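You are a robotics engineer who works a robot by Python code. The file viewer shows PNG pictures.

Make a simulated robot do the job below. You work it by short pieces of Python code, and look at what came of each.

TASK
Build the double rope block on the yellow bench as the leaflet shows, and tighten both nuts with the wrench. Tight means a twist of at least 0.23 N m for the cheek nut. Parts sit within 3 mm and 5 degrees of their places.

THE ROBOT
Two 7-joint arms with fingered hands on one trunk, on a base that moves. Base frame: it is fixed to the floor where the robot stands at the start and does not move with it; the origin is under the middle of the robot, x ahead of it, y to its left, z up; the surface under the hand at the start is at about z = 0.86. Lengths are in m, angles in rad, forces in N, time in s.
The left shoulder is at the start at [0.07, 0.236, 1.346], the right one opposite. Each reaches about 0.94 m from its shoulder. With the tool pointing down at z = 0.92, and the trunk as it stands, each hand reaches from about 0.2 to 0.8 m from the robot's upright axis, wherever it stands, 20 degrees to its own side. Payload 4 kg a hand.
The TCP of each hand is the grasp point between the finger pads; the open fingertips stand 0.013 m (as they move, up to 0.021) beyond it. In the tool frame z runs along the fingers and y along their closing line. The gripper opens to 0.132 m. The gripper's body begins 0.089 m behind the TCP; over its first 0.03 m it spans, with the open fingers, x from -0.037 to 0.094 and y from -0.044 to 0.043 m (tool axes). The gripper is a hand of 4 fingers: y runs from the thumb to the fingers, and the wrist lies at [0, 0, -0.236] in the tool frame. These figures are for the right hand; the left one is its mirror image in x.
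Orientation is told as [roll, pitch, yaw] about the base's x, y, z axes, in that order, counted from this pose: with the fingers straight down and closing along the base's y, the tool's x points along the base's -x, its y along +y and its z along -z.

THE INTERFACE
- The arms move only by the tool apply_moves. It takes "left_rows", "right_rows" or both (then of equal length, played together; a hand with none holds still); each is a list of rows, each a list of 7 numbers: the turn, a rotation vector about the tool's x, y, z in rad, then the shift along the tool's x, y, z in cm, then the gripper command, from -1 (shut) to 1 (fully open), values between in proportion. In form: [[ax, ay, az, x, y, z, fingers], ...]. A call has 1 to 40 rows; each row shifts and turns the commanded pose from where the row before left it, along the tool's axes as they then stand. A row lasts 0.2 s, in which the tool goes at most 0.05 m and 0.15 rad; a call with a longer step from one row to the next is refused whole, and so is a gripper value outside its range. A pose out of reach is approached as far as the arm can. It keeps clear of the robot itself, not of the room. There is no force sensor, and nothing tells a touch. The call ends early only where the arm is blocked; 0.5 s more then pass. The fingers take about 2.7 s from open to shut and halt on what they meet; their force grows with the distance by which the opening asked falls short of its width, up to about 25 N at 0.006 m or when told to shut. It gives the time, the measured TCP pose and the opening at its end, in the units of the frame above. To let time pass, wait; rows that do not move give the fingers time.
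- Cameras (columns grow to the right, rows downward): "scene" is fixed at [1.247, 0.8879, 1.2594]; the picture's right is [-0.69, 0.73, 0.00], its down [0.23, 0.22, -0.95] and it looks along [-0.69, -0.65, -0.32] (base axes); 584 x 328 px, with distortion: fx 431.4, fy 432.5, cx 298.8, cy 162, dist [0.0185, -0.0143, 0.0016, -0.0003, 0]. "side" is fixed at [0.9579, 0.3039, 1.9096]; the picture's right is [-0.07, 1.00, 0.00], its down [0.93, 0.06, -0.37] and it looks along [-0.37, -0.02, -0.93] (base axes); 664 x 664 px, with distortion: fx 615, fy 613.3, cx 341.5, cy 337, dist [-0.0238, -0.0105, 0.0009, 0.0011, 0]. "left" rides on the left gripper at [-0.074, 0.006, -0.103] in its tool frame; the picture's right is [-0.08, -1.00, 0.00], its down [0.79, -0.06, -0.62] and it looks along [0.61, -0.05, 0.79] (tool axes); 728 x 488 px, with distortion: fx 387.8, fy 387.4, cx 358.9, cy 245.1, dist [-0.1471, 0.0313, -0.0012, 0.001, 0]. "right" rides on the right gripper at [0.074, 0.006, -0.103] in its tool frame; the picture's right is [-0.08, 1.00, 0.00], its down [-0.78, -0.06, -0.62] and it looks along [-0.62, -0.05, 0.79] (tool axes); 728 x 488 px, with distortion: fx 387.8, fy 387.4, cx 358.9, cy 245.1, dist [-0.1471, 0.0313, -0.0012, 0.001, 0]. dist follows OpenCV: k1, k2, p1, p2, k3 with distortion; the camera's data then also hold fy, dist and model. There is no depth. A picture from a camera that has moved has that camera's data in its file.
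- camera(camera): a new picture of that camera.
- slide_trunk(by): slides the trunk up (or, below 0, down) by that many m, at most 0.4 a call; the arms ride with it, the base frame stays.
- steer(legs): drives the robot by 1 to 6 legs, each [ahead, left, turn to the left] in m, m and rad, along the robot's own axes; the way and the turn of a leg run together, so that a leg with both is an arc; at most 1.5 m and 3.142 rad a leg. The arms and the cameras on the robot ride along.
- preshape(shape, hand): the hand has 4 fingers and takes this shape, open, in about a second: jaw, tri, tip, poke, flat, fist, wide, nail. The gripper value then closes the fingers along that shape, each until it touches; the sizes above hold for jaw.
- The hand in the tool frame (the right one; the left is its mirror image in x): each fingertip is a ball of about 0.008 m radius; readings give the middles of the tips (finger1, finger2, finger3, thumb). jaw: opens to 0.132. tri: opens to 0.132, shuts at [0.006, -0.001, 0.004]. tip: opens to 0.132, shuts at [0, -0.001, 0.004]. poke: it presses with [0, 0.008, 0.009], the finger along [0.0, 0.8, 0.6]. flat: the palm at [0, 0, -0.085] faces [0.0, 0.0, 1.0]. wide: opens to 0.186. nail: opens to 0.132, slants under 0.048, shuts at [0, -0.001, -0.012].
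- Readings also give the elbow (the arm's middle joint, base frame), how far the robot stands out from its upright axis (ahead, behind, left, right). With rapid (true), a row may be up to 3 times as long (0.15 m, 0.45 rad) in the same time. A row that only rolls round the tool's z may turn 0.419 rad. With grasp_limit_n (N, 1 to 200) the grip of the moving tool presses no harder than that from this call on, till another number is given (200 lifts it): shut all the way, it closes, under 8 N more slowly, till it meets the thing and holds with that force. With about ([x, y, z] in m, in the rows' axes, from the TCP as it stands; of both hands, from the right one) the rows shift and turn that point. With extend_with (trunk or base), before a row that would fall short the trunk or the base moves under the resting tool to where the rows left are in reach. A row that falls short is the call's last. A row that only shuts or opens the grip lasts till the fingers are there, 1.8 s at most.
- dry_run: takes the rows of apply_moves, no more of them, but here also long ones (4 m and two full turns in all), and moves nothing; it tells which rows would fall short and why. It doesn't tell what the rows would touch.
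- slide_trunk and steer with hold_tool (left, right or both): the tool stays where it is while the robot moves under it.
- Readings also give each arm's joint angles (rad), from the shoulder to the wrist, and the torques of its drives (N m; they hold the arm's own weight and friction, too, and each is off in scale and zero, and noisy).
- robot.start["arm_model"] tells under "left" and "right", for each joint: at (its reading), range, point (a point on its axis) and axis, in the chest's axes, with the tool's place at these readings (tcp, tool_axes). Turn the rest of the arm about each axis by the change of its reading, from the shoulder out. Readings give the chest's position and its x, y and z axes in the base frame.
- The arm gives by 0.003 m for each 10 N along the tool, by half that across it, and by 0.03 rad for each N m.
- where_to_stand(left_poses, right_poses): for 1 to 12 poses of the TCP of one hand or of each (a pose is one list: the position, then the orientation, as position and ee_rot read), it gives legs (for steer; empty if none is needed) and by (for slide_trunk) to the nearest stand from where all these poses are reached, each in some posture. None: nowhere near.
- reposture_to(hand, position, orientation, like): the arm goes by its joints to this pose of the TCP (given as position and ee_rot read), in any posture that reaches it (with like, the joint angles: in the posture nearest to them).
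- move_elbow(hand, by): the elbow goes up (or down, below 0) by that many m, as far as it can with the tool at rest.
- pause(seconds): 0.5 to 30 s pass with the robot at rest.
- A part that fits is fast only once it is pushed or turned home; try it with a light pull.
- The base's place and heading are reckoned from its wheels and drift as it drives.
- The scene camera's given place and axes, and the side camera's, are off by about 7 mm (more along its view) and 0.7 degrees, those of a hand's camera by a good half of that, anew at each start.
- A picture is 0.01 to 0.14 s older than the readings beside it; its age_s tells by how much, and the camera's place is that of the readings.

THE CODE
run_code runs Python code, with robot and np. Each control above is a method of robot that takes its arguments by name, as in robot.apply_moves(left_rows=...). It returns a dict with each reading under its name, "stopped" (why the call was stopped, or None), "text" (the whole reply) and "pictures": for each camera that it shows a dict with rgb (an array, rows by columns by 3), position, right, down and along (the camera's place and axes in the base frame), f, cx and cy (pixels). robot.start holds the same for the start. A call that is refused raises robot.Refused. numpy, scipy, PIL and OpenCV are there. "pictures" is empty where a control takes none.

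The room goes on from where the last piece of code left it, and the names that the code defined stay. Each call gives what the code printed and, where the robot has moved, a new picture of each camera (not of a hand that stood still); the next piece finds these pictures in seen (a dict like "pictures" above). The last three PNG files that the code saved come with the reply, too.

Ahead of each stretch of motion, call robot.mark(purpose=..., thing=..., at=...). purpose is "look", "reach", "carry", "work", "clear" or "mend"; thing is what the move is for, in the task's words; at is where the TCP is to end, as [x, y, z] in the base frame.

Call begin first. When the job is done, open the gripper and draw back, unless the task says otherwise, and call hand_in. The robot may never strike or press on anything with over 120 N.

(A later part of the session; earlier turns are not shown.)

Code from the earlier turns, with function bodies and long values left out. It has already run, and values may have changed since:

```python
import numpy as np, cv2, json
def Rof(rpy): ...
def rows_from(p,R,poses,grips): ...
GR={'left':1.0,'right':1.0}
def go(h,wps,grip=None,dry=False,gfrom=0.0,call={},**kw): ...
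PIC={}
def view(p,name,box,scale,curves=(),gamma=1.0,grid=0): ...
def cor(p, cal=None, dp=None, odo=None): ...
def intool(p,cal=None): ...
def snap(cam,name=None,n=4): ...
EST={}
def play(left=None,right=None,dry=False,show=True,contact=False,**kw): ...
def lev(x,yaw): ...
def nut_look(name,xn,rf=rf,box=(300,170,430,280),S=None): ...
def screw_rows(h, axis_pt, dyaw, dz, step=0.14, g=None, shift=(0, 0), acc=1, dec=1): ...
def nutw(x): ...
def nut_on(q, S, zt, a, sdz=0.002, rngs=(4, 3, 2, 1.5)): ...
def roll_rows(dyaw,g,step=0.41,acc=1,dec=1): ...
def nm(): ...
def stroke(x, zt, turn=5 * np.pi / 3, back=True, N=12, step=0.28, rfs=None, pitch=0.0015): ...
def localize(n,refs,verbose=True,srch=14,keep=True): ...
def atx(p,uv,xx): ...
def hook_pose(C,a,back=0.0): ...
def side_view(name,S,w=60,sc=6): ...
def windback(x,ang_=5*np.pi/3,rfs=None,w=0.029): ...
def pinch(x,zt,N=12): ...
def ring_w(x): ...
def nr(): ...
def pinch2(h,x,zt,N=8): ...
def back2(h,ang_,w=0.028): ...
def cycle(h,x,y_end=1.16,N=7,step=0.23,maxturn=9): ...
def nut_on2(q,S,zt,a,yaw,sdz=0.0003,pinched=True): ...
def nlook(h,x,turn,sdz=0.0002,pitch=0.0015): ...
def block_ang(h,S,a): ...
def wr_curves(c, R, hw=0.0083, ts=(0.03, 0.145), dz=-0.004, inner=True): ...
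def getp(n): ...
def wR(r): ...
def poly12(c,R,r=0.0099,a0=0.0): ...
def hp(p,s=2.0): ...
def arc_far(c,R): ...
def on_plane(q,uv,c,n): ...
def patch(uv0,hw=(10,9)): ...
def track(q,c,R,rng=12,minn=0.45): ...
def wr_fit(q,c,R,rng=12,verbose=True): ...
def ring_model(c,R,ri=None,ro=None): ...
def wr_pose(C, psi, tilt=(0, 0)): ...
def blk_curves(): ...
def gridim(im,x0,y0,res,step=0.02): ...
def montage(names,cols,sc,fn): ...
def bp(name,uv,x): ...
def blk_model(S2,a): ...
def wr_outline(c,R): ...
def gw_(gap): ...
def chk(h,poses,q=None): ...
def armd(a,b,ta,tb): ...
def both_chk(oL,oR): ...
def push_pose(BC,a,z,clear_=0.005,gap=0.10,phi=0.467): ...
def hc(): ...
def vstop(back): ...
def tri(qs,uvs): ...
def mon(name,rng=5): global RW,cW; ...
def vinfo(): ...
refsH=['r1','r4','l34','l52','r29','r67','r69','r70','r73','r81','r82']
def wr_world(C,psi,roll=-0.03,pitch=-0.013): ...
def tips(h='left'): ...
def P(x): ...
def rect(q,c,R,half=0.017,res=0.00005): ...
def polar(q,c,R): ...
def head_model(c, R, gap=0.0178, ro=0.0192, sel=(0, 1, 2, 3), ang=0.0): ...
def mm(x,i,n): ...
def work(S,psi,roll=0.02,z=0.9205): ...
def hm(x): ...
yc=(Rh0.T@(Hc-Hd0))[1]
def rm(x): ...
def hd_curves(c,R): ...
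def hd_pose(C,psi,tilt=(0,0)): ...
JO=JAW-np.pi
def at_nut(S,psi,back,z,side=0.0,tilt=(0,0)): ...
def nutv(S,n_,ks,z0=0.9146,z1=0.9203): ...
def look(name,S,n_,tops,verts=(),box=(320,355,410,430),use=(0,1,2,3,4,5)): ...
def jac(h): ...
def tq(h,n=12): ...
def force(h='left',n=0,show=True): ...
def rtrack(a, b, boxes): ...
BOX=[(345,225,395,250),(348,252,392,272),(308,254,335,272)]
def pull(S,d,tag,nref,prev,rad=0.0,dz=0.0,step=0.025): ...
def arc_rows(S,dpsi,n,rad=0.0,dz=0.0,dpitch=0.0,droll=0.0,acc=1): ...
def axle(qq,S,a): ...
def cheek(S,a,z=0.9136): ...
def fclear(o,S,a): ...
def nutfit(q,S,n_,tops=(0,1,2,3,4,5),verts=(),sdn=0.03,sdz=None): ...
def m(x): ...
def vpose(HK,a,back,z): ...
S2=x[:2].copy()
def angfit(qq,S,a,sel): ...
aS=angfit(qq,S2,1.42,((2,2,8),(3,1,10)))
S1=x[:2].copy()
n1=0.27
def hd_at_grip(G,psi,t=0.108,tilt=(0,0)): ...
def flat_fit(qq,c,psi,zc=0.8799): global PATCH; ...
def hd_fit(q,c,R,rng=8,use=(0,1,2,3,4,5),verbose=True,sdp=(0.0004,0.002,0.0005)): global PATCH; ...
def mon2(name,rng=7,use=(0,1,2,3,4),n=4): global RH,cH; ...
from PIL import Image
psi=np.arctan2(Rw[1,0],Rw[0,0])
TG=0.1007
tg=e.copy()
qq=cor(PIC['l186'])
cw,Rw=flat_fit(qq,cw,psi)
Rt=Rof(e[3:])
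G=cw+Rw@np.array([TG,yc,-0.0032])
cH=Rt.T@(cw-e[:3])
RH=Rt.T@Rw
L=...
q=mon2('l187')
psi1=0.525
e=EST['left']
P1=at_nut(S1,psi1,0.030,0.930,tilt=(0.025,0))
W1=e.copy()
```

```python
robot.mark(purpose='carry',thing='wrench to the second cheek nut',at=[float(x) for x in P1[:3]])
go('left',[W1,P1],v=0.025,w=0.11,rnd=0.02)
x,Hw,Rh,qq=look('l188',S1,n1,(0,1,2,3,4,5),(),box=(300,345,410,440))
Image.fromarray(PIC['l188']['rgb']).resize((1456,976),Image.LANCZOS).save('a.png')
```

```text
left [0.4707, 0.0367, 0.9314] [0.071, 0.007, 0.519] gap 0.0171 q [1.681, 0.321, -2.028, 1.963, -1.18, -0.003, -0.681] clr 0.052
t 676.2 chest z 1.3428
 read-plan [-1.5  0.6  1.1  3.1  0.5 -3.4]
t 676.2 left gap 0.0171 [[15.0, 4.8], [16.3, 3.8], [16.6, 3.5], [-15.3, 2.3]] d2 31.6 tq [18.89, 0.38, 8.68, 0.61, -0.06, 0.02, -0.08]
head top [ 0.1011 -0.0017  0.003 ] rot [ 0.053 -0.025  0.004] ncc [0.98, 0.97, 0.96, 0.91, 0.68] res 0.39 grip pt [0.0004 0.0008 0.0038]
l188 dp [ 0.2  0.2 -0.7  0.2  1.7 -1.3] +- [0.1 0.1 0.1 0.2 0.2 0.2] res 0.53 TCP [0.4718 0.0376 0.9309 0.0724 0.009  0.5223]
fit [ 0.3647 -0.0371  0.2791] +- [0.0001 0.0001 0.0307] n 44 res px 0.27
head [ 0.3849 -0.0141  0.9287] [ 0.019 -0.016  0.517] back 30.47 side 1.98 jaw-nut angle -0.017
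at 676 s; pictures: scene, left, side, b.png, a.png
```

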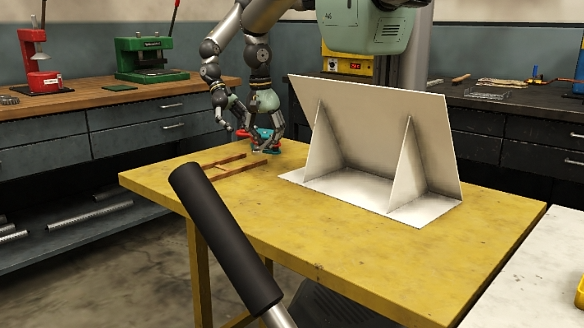

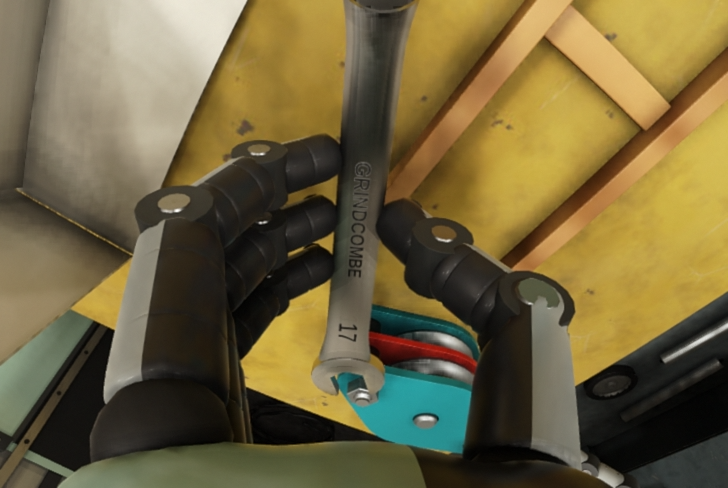

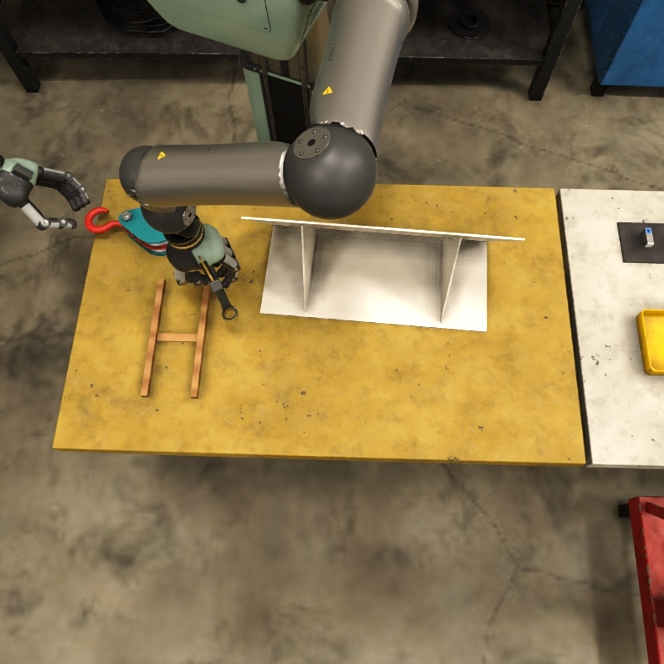

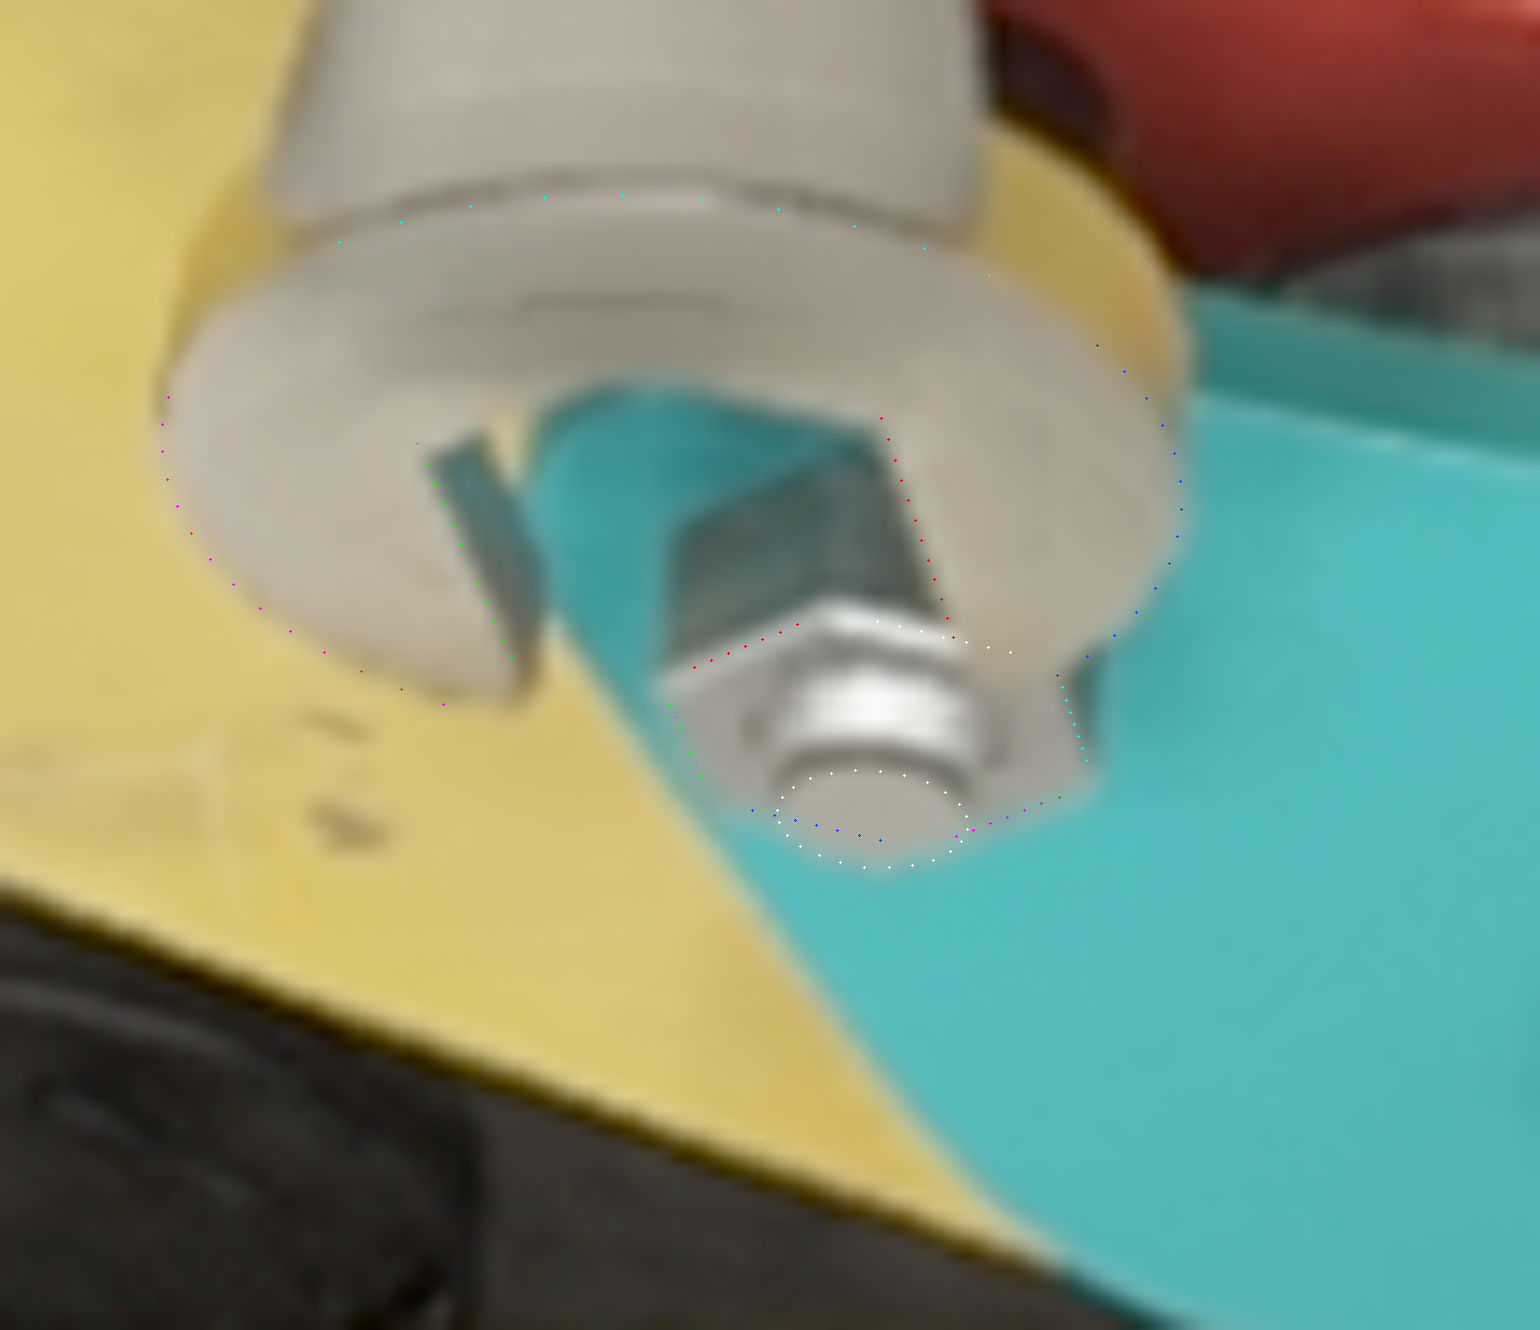

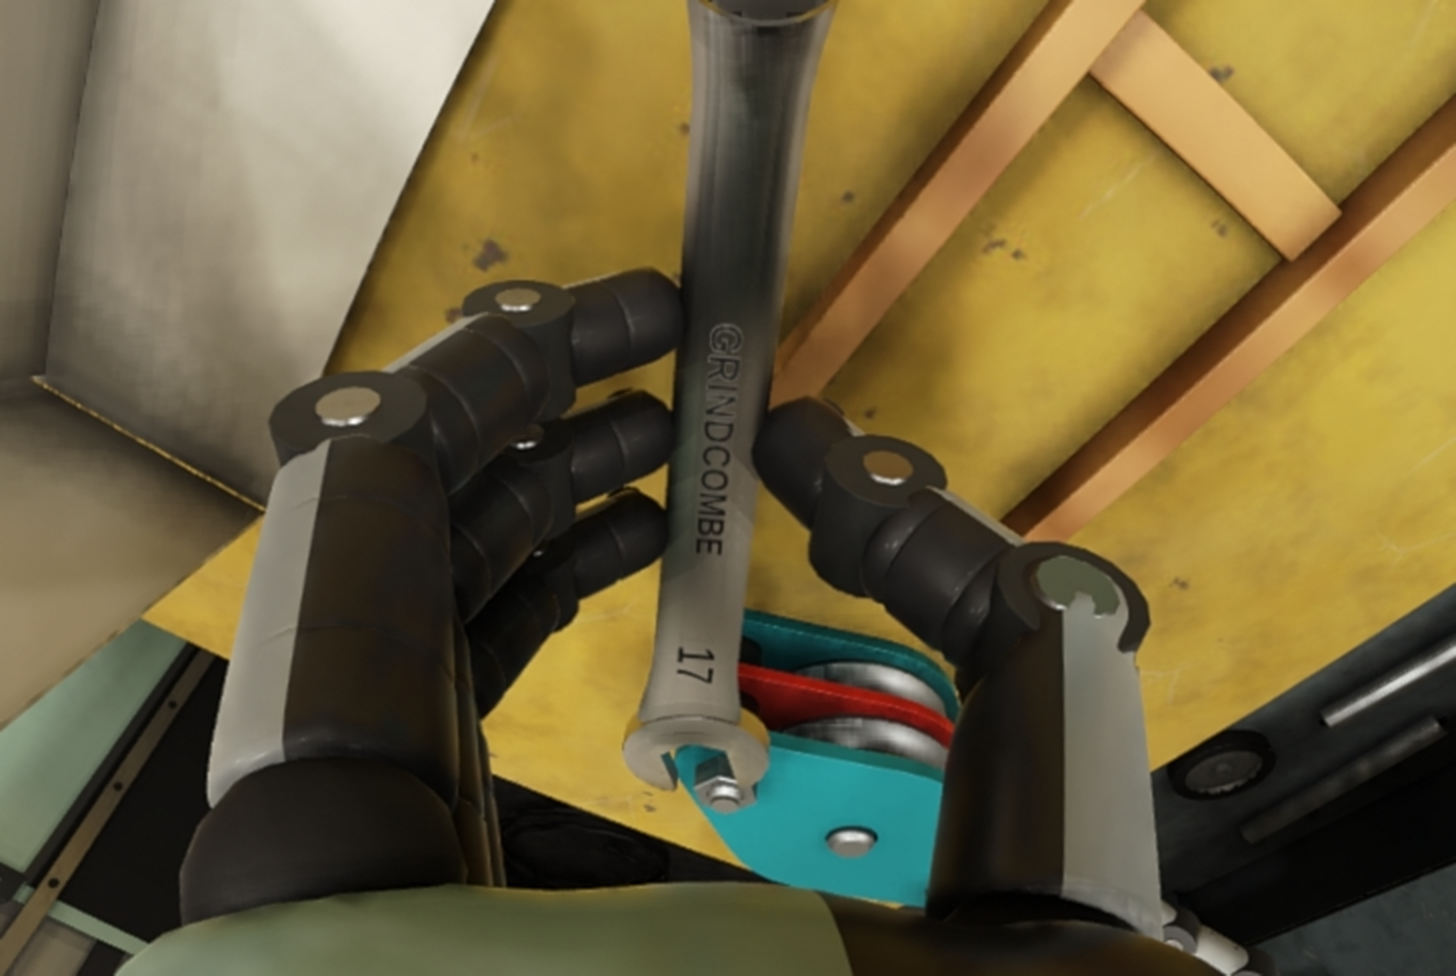

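```python
x,cv_=nutfit(qq,x[:2],x[2],(0,1,3,4),(1,),sdn=0.1);print(x)
S1=x[:2].copy();n1=float(x[2]);psi1=n1+0.5236-JO;print(psi1)
P2=at_nut(S1,psi1,0.0215,0.9216,tilt=(0.022,0));print(P2.round(4))
go('left',[P2],v=0.006,acc=1,dec=1)
x,Hw,Rh,qq=look('l189',S1,n1,(0,1,3,4),(),box=(305,345,400,430))
```

```text
fit [ 0.3646 -0.0371  0.2964] +- [0.0001 0.0001 0.0669] n 34 res px 0.02
[ 0.3646 -0.0371  0.2964]
0.5514267996119024
[0.4644 0.0333 0.9222 0.0753 0.0246 0.5567]
left [0.4644, 0.0325, 0.9225] [0.073, 0.028, 0.558] gap 0.0164 q [1.653, 0.319, -2.025, 1.95, -1.164, -0.009, -0.653] clr 0.051
t 677.5 chest z 1.3428
 read-plan [ 0.7  0.3  0.3 -2.3  3.4  3.9]
t 677.5 left gap 0.0164 [[14.4, 4.5], [15.0, 3.9], [16.6, 3.5], [-16.0, 3.8]] d2 31.0 tq [18.61, -0.16, 8.74, 0.63, 0.09, 0.24, -0.03]
head top [ 0.1012 -0.0007  0.0039] rot [ 0.025 -0.031  0.02 ] ncc [0.97, 0.97, 0.96, 0.91, 0.71] res 0.36 grip pt [0.0004 0.0001 0.0041]
l189 dp [-0.2 -0.2 -1.1 -2.1  1.7  1. ] +- [0.1 0.1 0.1 0.2 0.2 0.2] res 0.5 TCP [0.4651 0.0328 0.9222 0.0729 0.0309 0.5623]
fit [ 0.3644 -0.0373  0.2965] +- [0.0002 0.0001 0.03  ] n 31 res px 0.19
head [ 0.3797 -0.0216  0.9214] [0.048 0.001 0.54 ] back 21.89 side -0.16 jaw-nut angle -0.011
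at 677 s; pictures: scene, left, side, b.png
```

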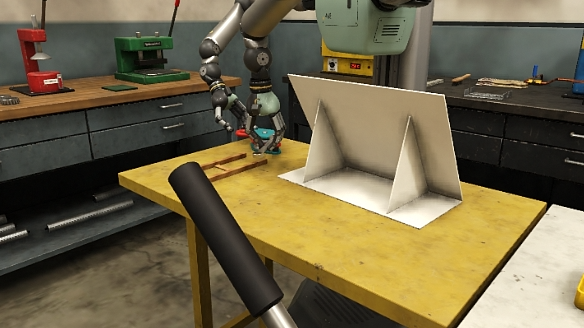

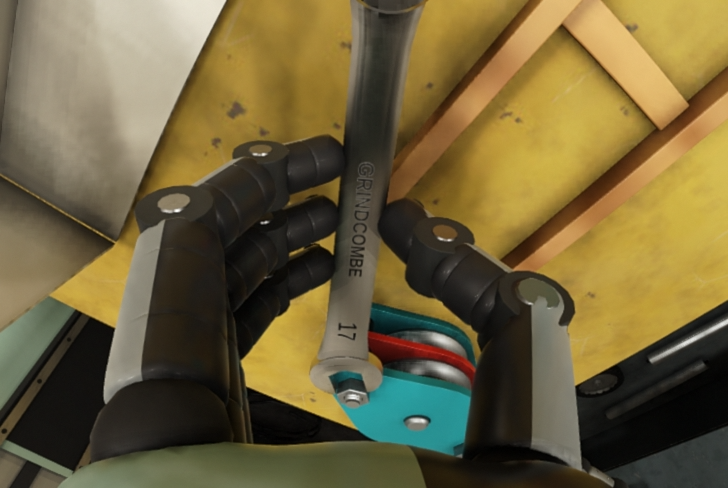

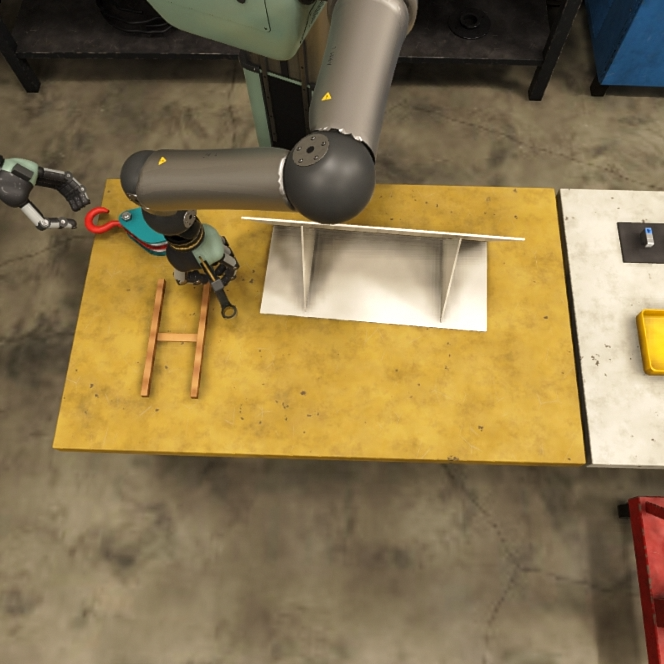

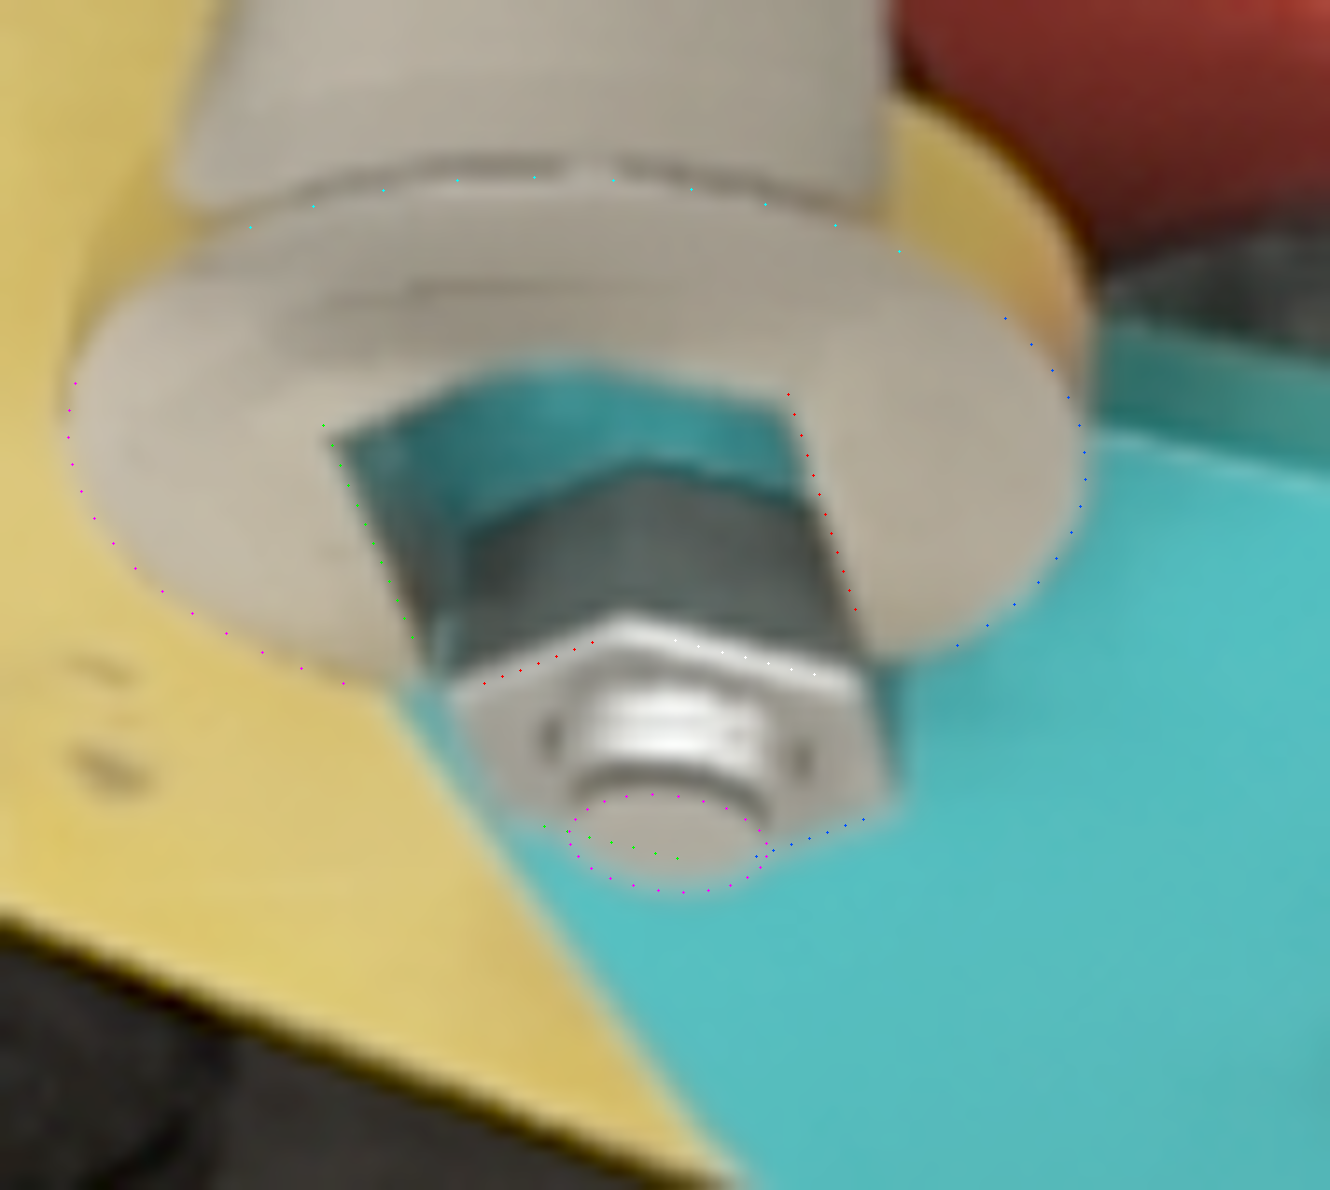

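```python
S1=x[:2].copy()
P3=at_nut(S1,0.545,0.0125,0.9214,tilt=(0.032,0));print(P3.round(4))
go('left',[P3],v=0.005,acc=1,dec=1,call=dict(contact=True))
x,Hw,Rh,qq=look('l190',S1,n1,(0,1,3,4),(),box=(305,345,400,430));force()
```

```text
[0.4582 0.0266 0.9223 0.057  0.0301 0.5666]
left [0.4571, 0.0257, 0.9225] [0.061, 0.02, 0.557] gap 0.0164 q [1.649, 0.298, -2.018, 1.962, -1.166, -0.028, -0.623] clr 0.057
t 678.4 chest z 1.3428
 read-plan [ -0.4   0.2   0.2   4.  -10.1  -7. ]
t 678.4 left gap 0.0164 [[14.4, 4.5], [15.0, 3.9], [14.7, 4.3], [-16.0, 3.8]] d2 31.0 tq [17.83, 0.15, 9.13, 0.67, 0.07, 0.23, -0.11]
head top [ 0.1013 -0.0016  0.0037] rot [ 0.023 -0.028  0.011] ncc [0.97, 0.96, 0.95, 0.9, 0.72] res 0.25 grip pt [0.0005 0.0001 0.0041]
l190 dp [-0.1 -0.8 -0.8 -1.2  2.1 -0.4] +- [0.1 0.  0.1 0.2 0.2 0.2] res 0.47 TCP [0.4578 0.0261 0.9224 0.0616 0.0234 0.5594]
fit [ 0.3645 -0.0372  0.2935] +- [0.0001 0.0001 0.0304] n 29 res px 0.13
head [ 0.3727 -0.0289  0.921 ] [ 0.039 -0.004  0.547] back 11.66 side -0.25 jaw-nut angle -0.002
F tangential -0.67 radial(out) -0.52 Mz 0.030 -> twist -0.073
at 678 s; pictures: scene, left, side, b.png
```

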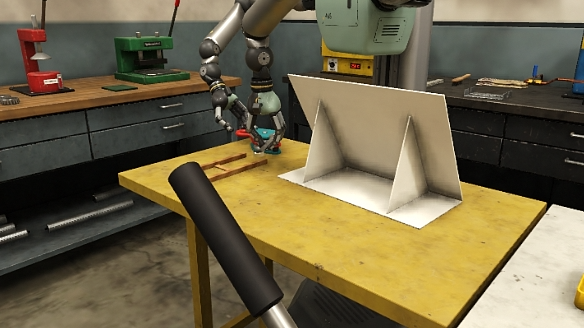

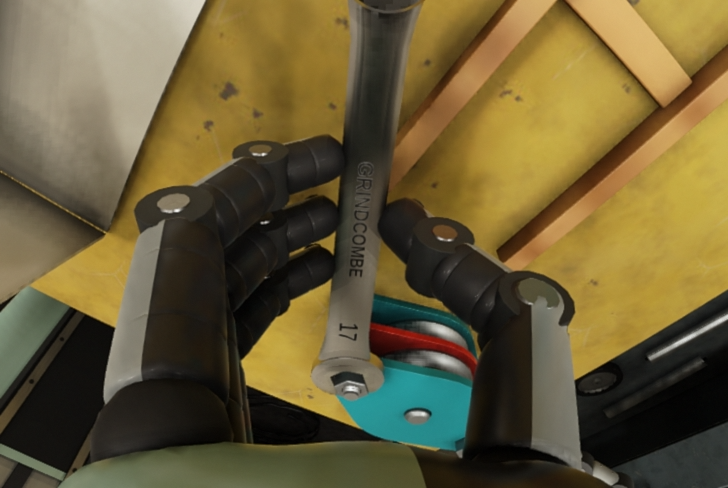

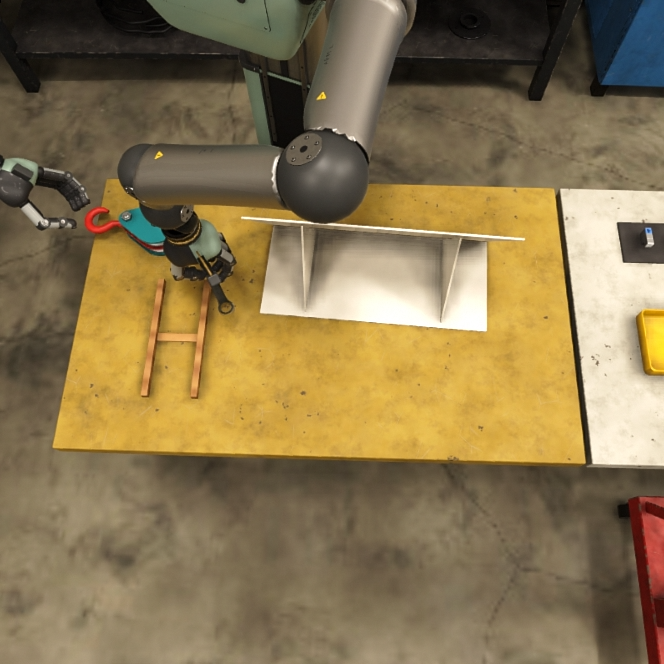

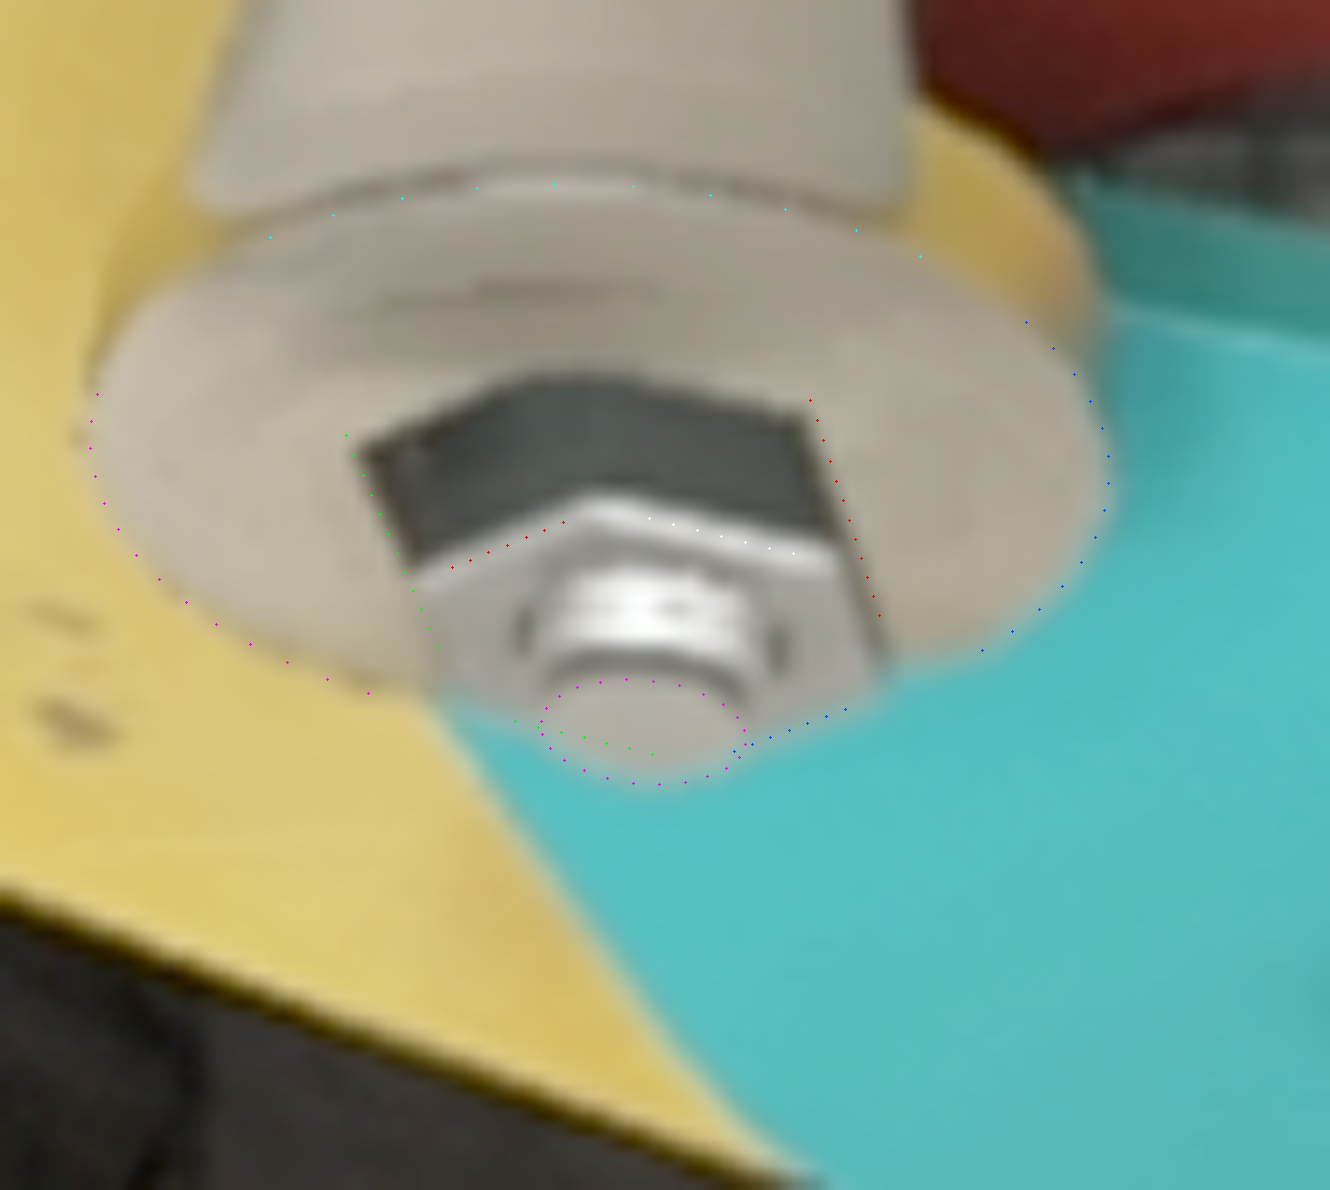

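```python
S1=x[:2].copy();e=EST['left'].copy();a=0.547+JO
tg=e.copy();tg[:2]+=-0.0093*np.array([np.cos(a),np.sin(a)])+0.0002*np.array([-np.sin(a),np.cos(a)]);tg[2]+=0.0002
robot.mark(purpose='work',thing='second cheek nut with the wrench',at=[float(v) for v in tg[:3]])
go('left',[tg],v=0.005,acc=1,dec=1,call=dict(contact=True))
x,Hw,Rh,qq=look('l191',S1,n1,(0,1,3,4),(),box=(305,345,400,430));force()
snap('right','r103');
view(qq,'a.png',(330,280,500,450),6,cheek(S1,aS+np.pi),gamma=0.8);
```

```text
left [0.4525, 0.0183, 0.9231] [0.063, 0.022, 0.557] gap 0.0164 q [1.644, 0.278, -2.011, 1.957, -1.173, -0.028, -0.604] clr 0.063
t 679.2 chest z 1.3428
 read-plan [ 1.9 -0.1  0.5  1.4 -1.4  0.2]
t 679.2 left gap 0.0164 [[14.4, 4.5], [15.0, 3.9], [14.7, 4.3], [-16.0, 3.8]] d2 31.0 tq [17.24, -0.33, 9.91, 1.2, 0.72, 0.39, -0.01]
head top [ 0.101  -0.0014  0.0035] rot [ 0.02  -0.025  0.013] ncc [0.97, 0.96, 0.95, 0.91, 0.65] res 0.28 grip pt [0.0002 0.0001 0.0042]
l191 dp [-0.1  0.5 -0.8 -1.   1.9 -1.1] +- [0.1 0.  0.1 0.2 0.2 0.2] res 0.48 TCP [0.4525 0.0201 0.9225 0.0629 0.0227 0.5591]
fit [ 0.3646 -0.0368  0.2966] +- [0.0001 0.0002 0.0291] n 32 res px 0.29
head [ 0.3675 -0.0346  0.9211] [ 0.043 -0.002  0.545] back 3.63 side -0.55 jaw-nut angle -0.007
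F tangential -0.07 radial(out) -2.59 Mz -0.070 -> twist -0.007
at 679 s; pictures: scene, left, side, b.png, a.png
```

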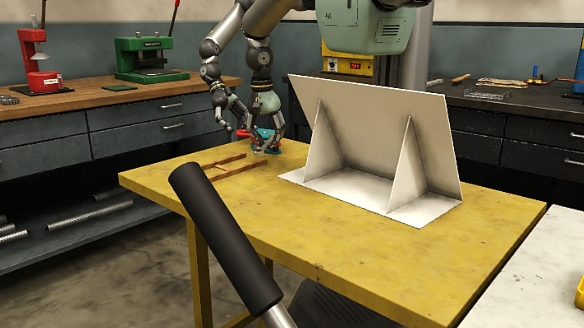

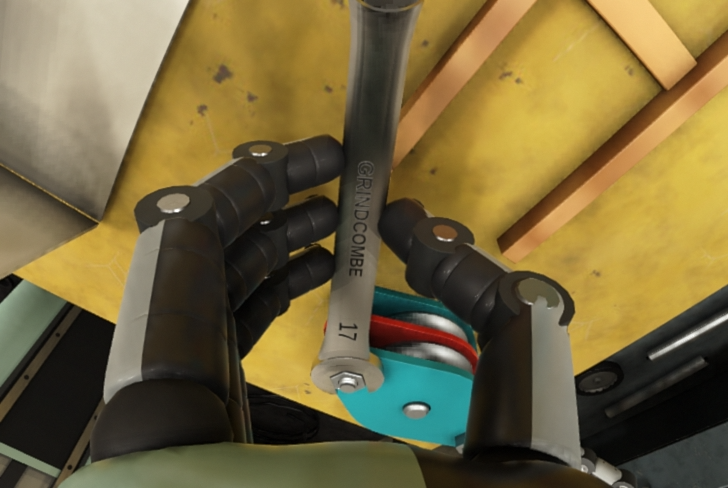

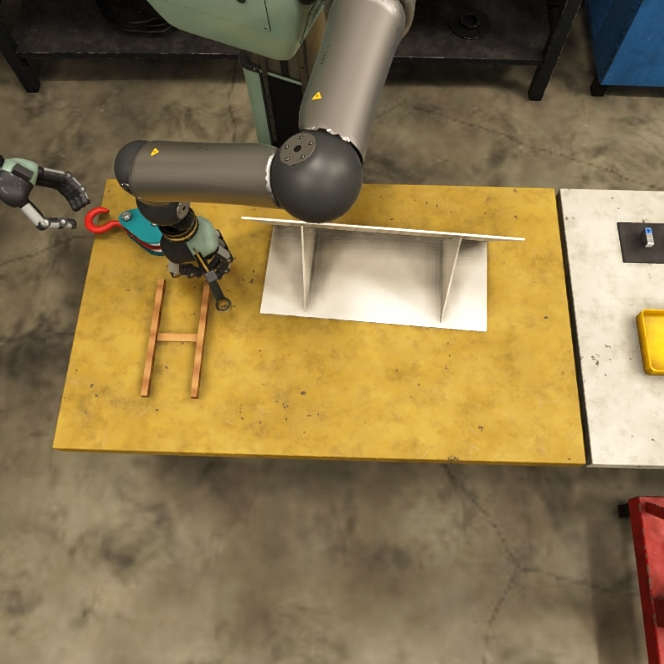

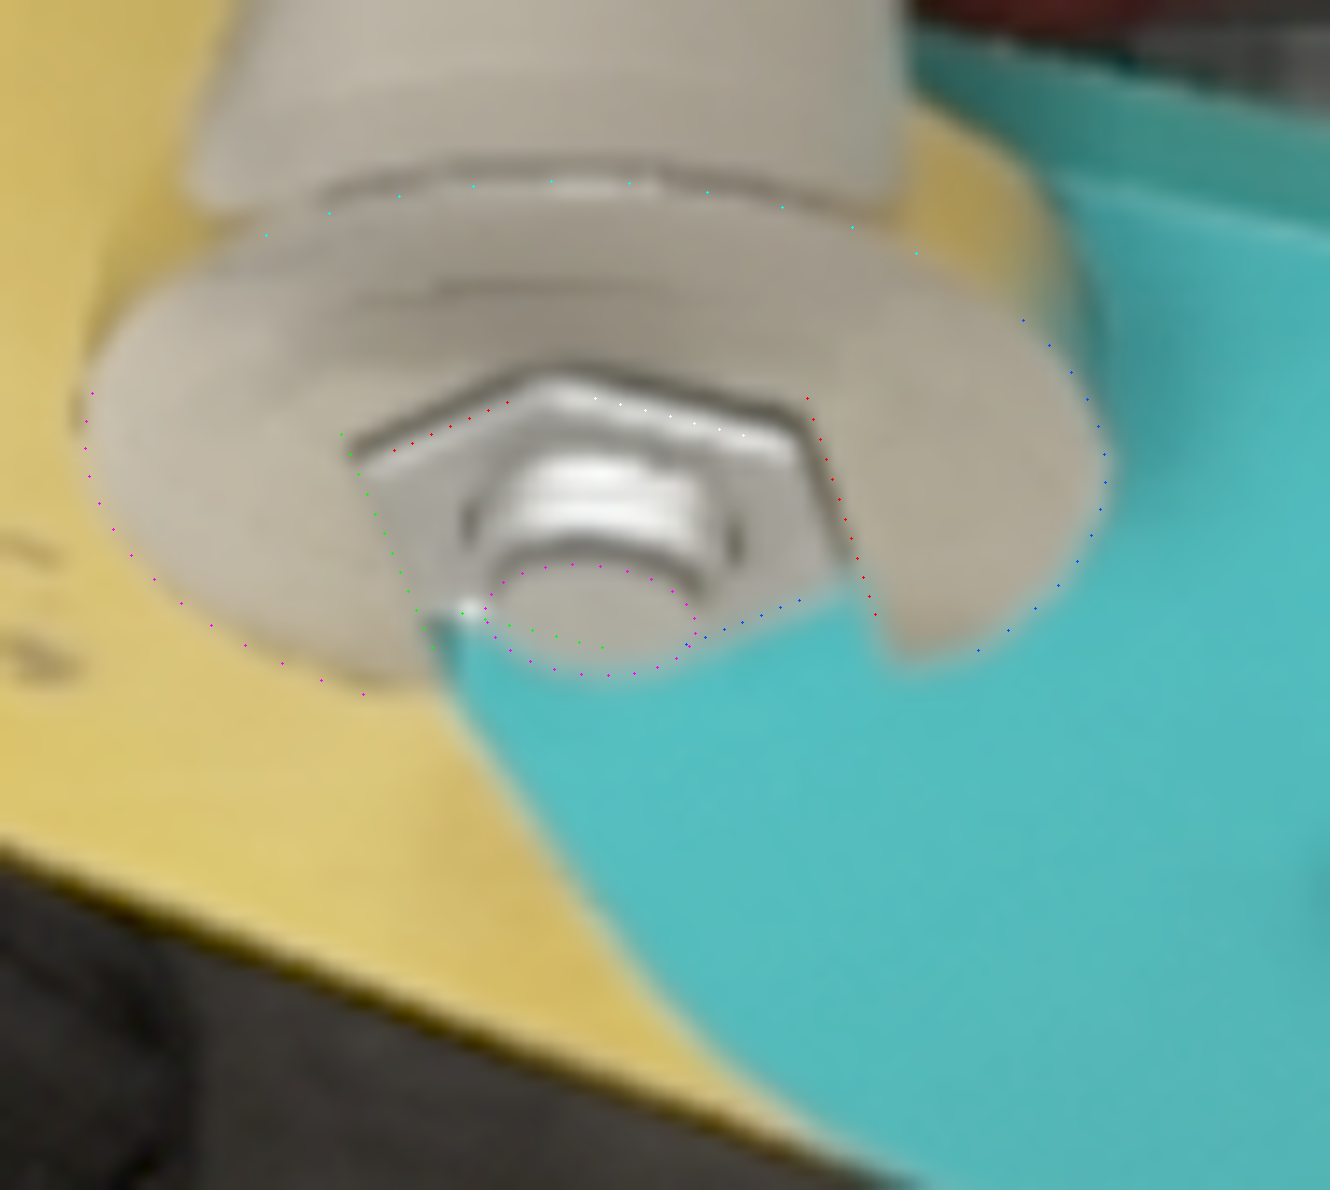

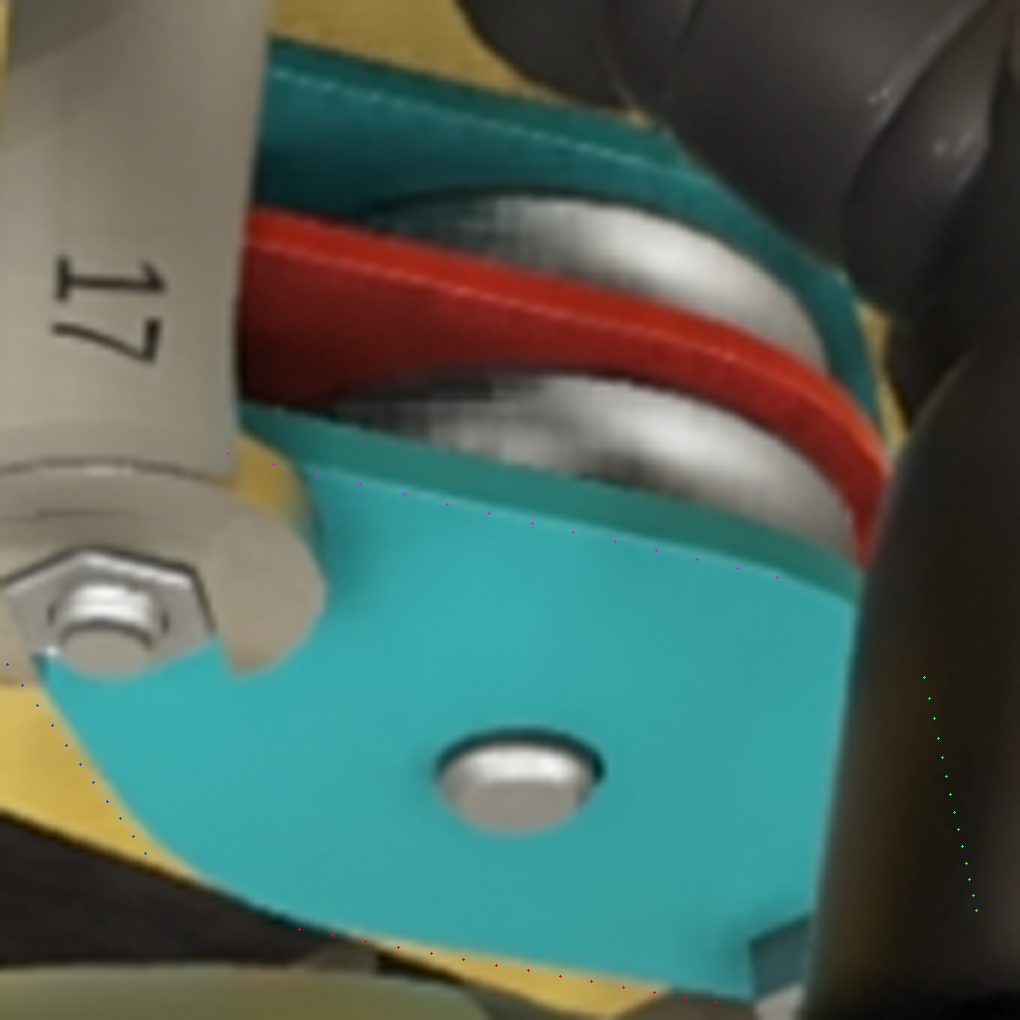

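```python
S1=np.array([0.3645,-0.0371])
L=arc_rows(S1,-0.55,10,rad=0.0003)
play(left=L,contact=True)
x,Hw,Rh,qq=look('l192',S1,n1-0.50,(0,1,3,4),(),box=(305,345,400,430));force()
snap('right','r104');print(BOX,rtrack('r103','r104',BOX))
view(qq,'a.png',(300,280,500,450),6,cheek(S1,aS+np.pi),gamma=0.8);
```

```text
left [0.469, -0.0349, 0.9228] [0.062, 0.02, 0.012] gap 0.0162 q [1.681, 0.099, -2.044, 1.765, -1.148, 0.065, -1.154] clr 0.121
t 681.6 chest z 1.3428
 read-plan [ 0.2  0.5  0.3 -0.9 -2.7  5.6]
t 681.6 left gap 0.0162 [[14.1, 3.3], [14.6, 4.8], [15.7, 5.3], [-14.8, 3.4]] d2 29.4 tq [18.19, -0.57, 10.58, 0.22, 1.36, 0.31, -0.12]
head top [ 0.1009 -0.0007  0.0042] rot [ 0.055 -0.031  0.012] ncc [0.97, 0.96, 0.97, 0.93, 0.91] res 0.28 grip pt [0.0001 0.0009 0.0043]
l192 dp [-0.4  0.  -0.6  1.6  1.4  0. ] +- [0.  0.1 0.1 0.3 0.2 0.2] res 0.46 TCP [ 0.4689 -0.0338  0.9228  0.0652  0.0226  0.0156]
fit [ 0.3647 -0.0369 -0.2085] +- [0.0002 0.0002 0.0306] n 32 res px 0.44
head [ 0.368  -0.0358  0.9209] [ 0.011 -0.008  0.002] back 3.48 side 0.25 jaw-nut angle -0.045
F tangential 3.29 radial(out) -2.77 Mz 0.040 -> twist 0.356
[(345, 225, 395, 250), (348, 252, 392, 272), (308, 254, 335, 272)] [(0.0, -0.20000000000000018), (0.0, 0.0), (-0.1999999999999993, 0.0)]
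at 682 s; pictures: scene, left, side, b.png, a.png
```

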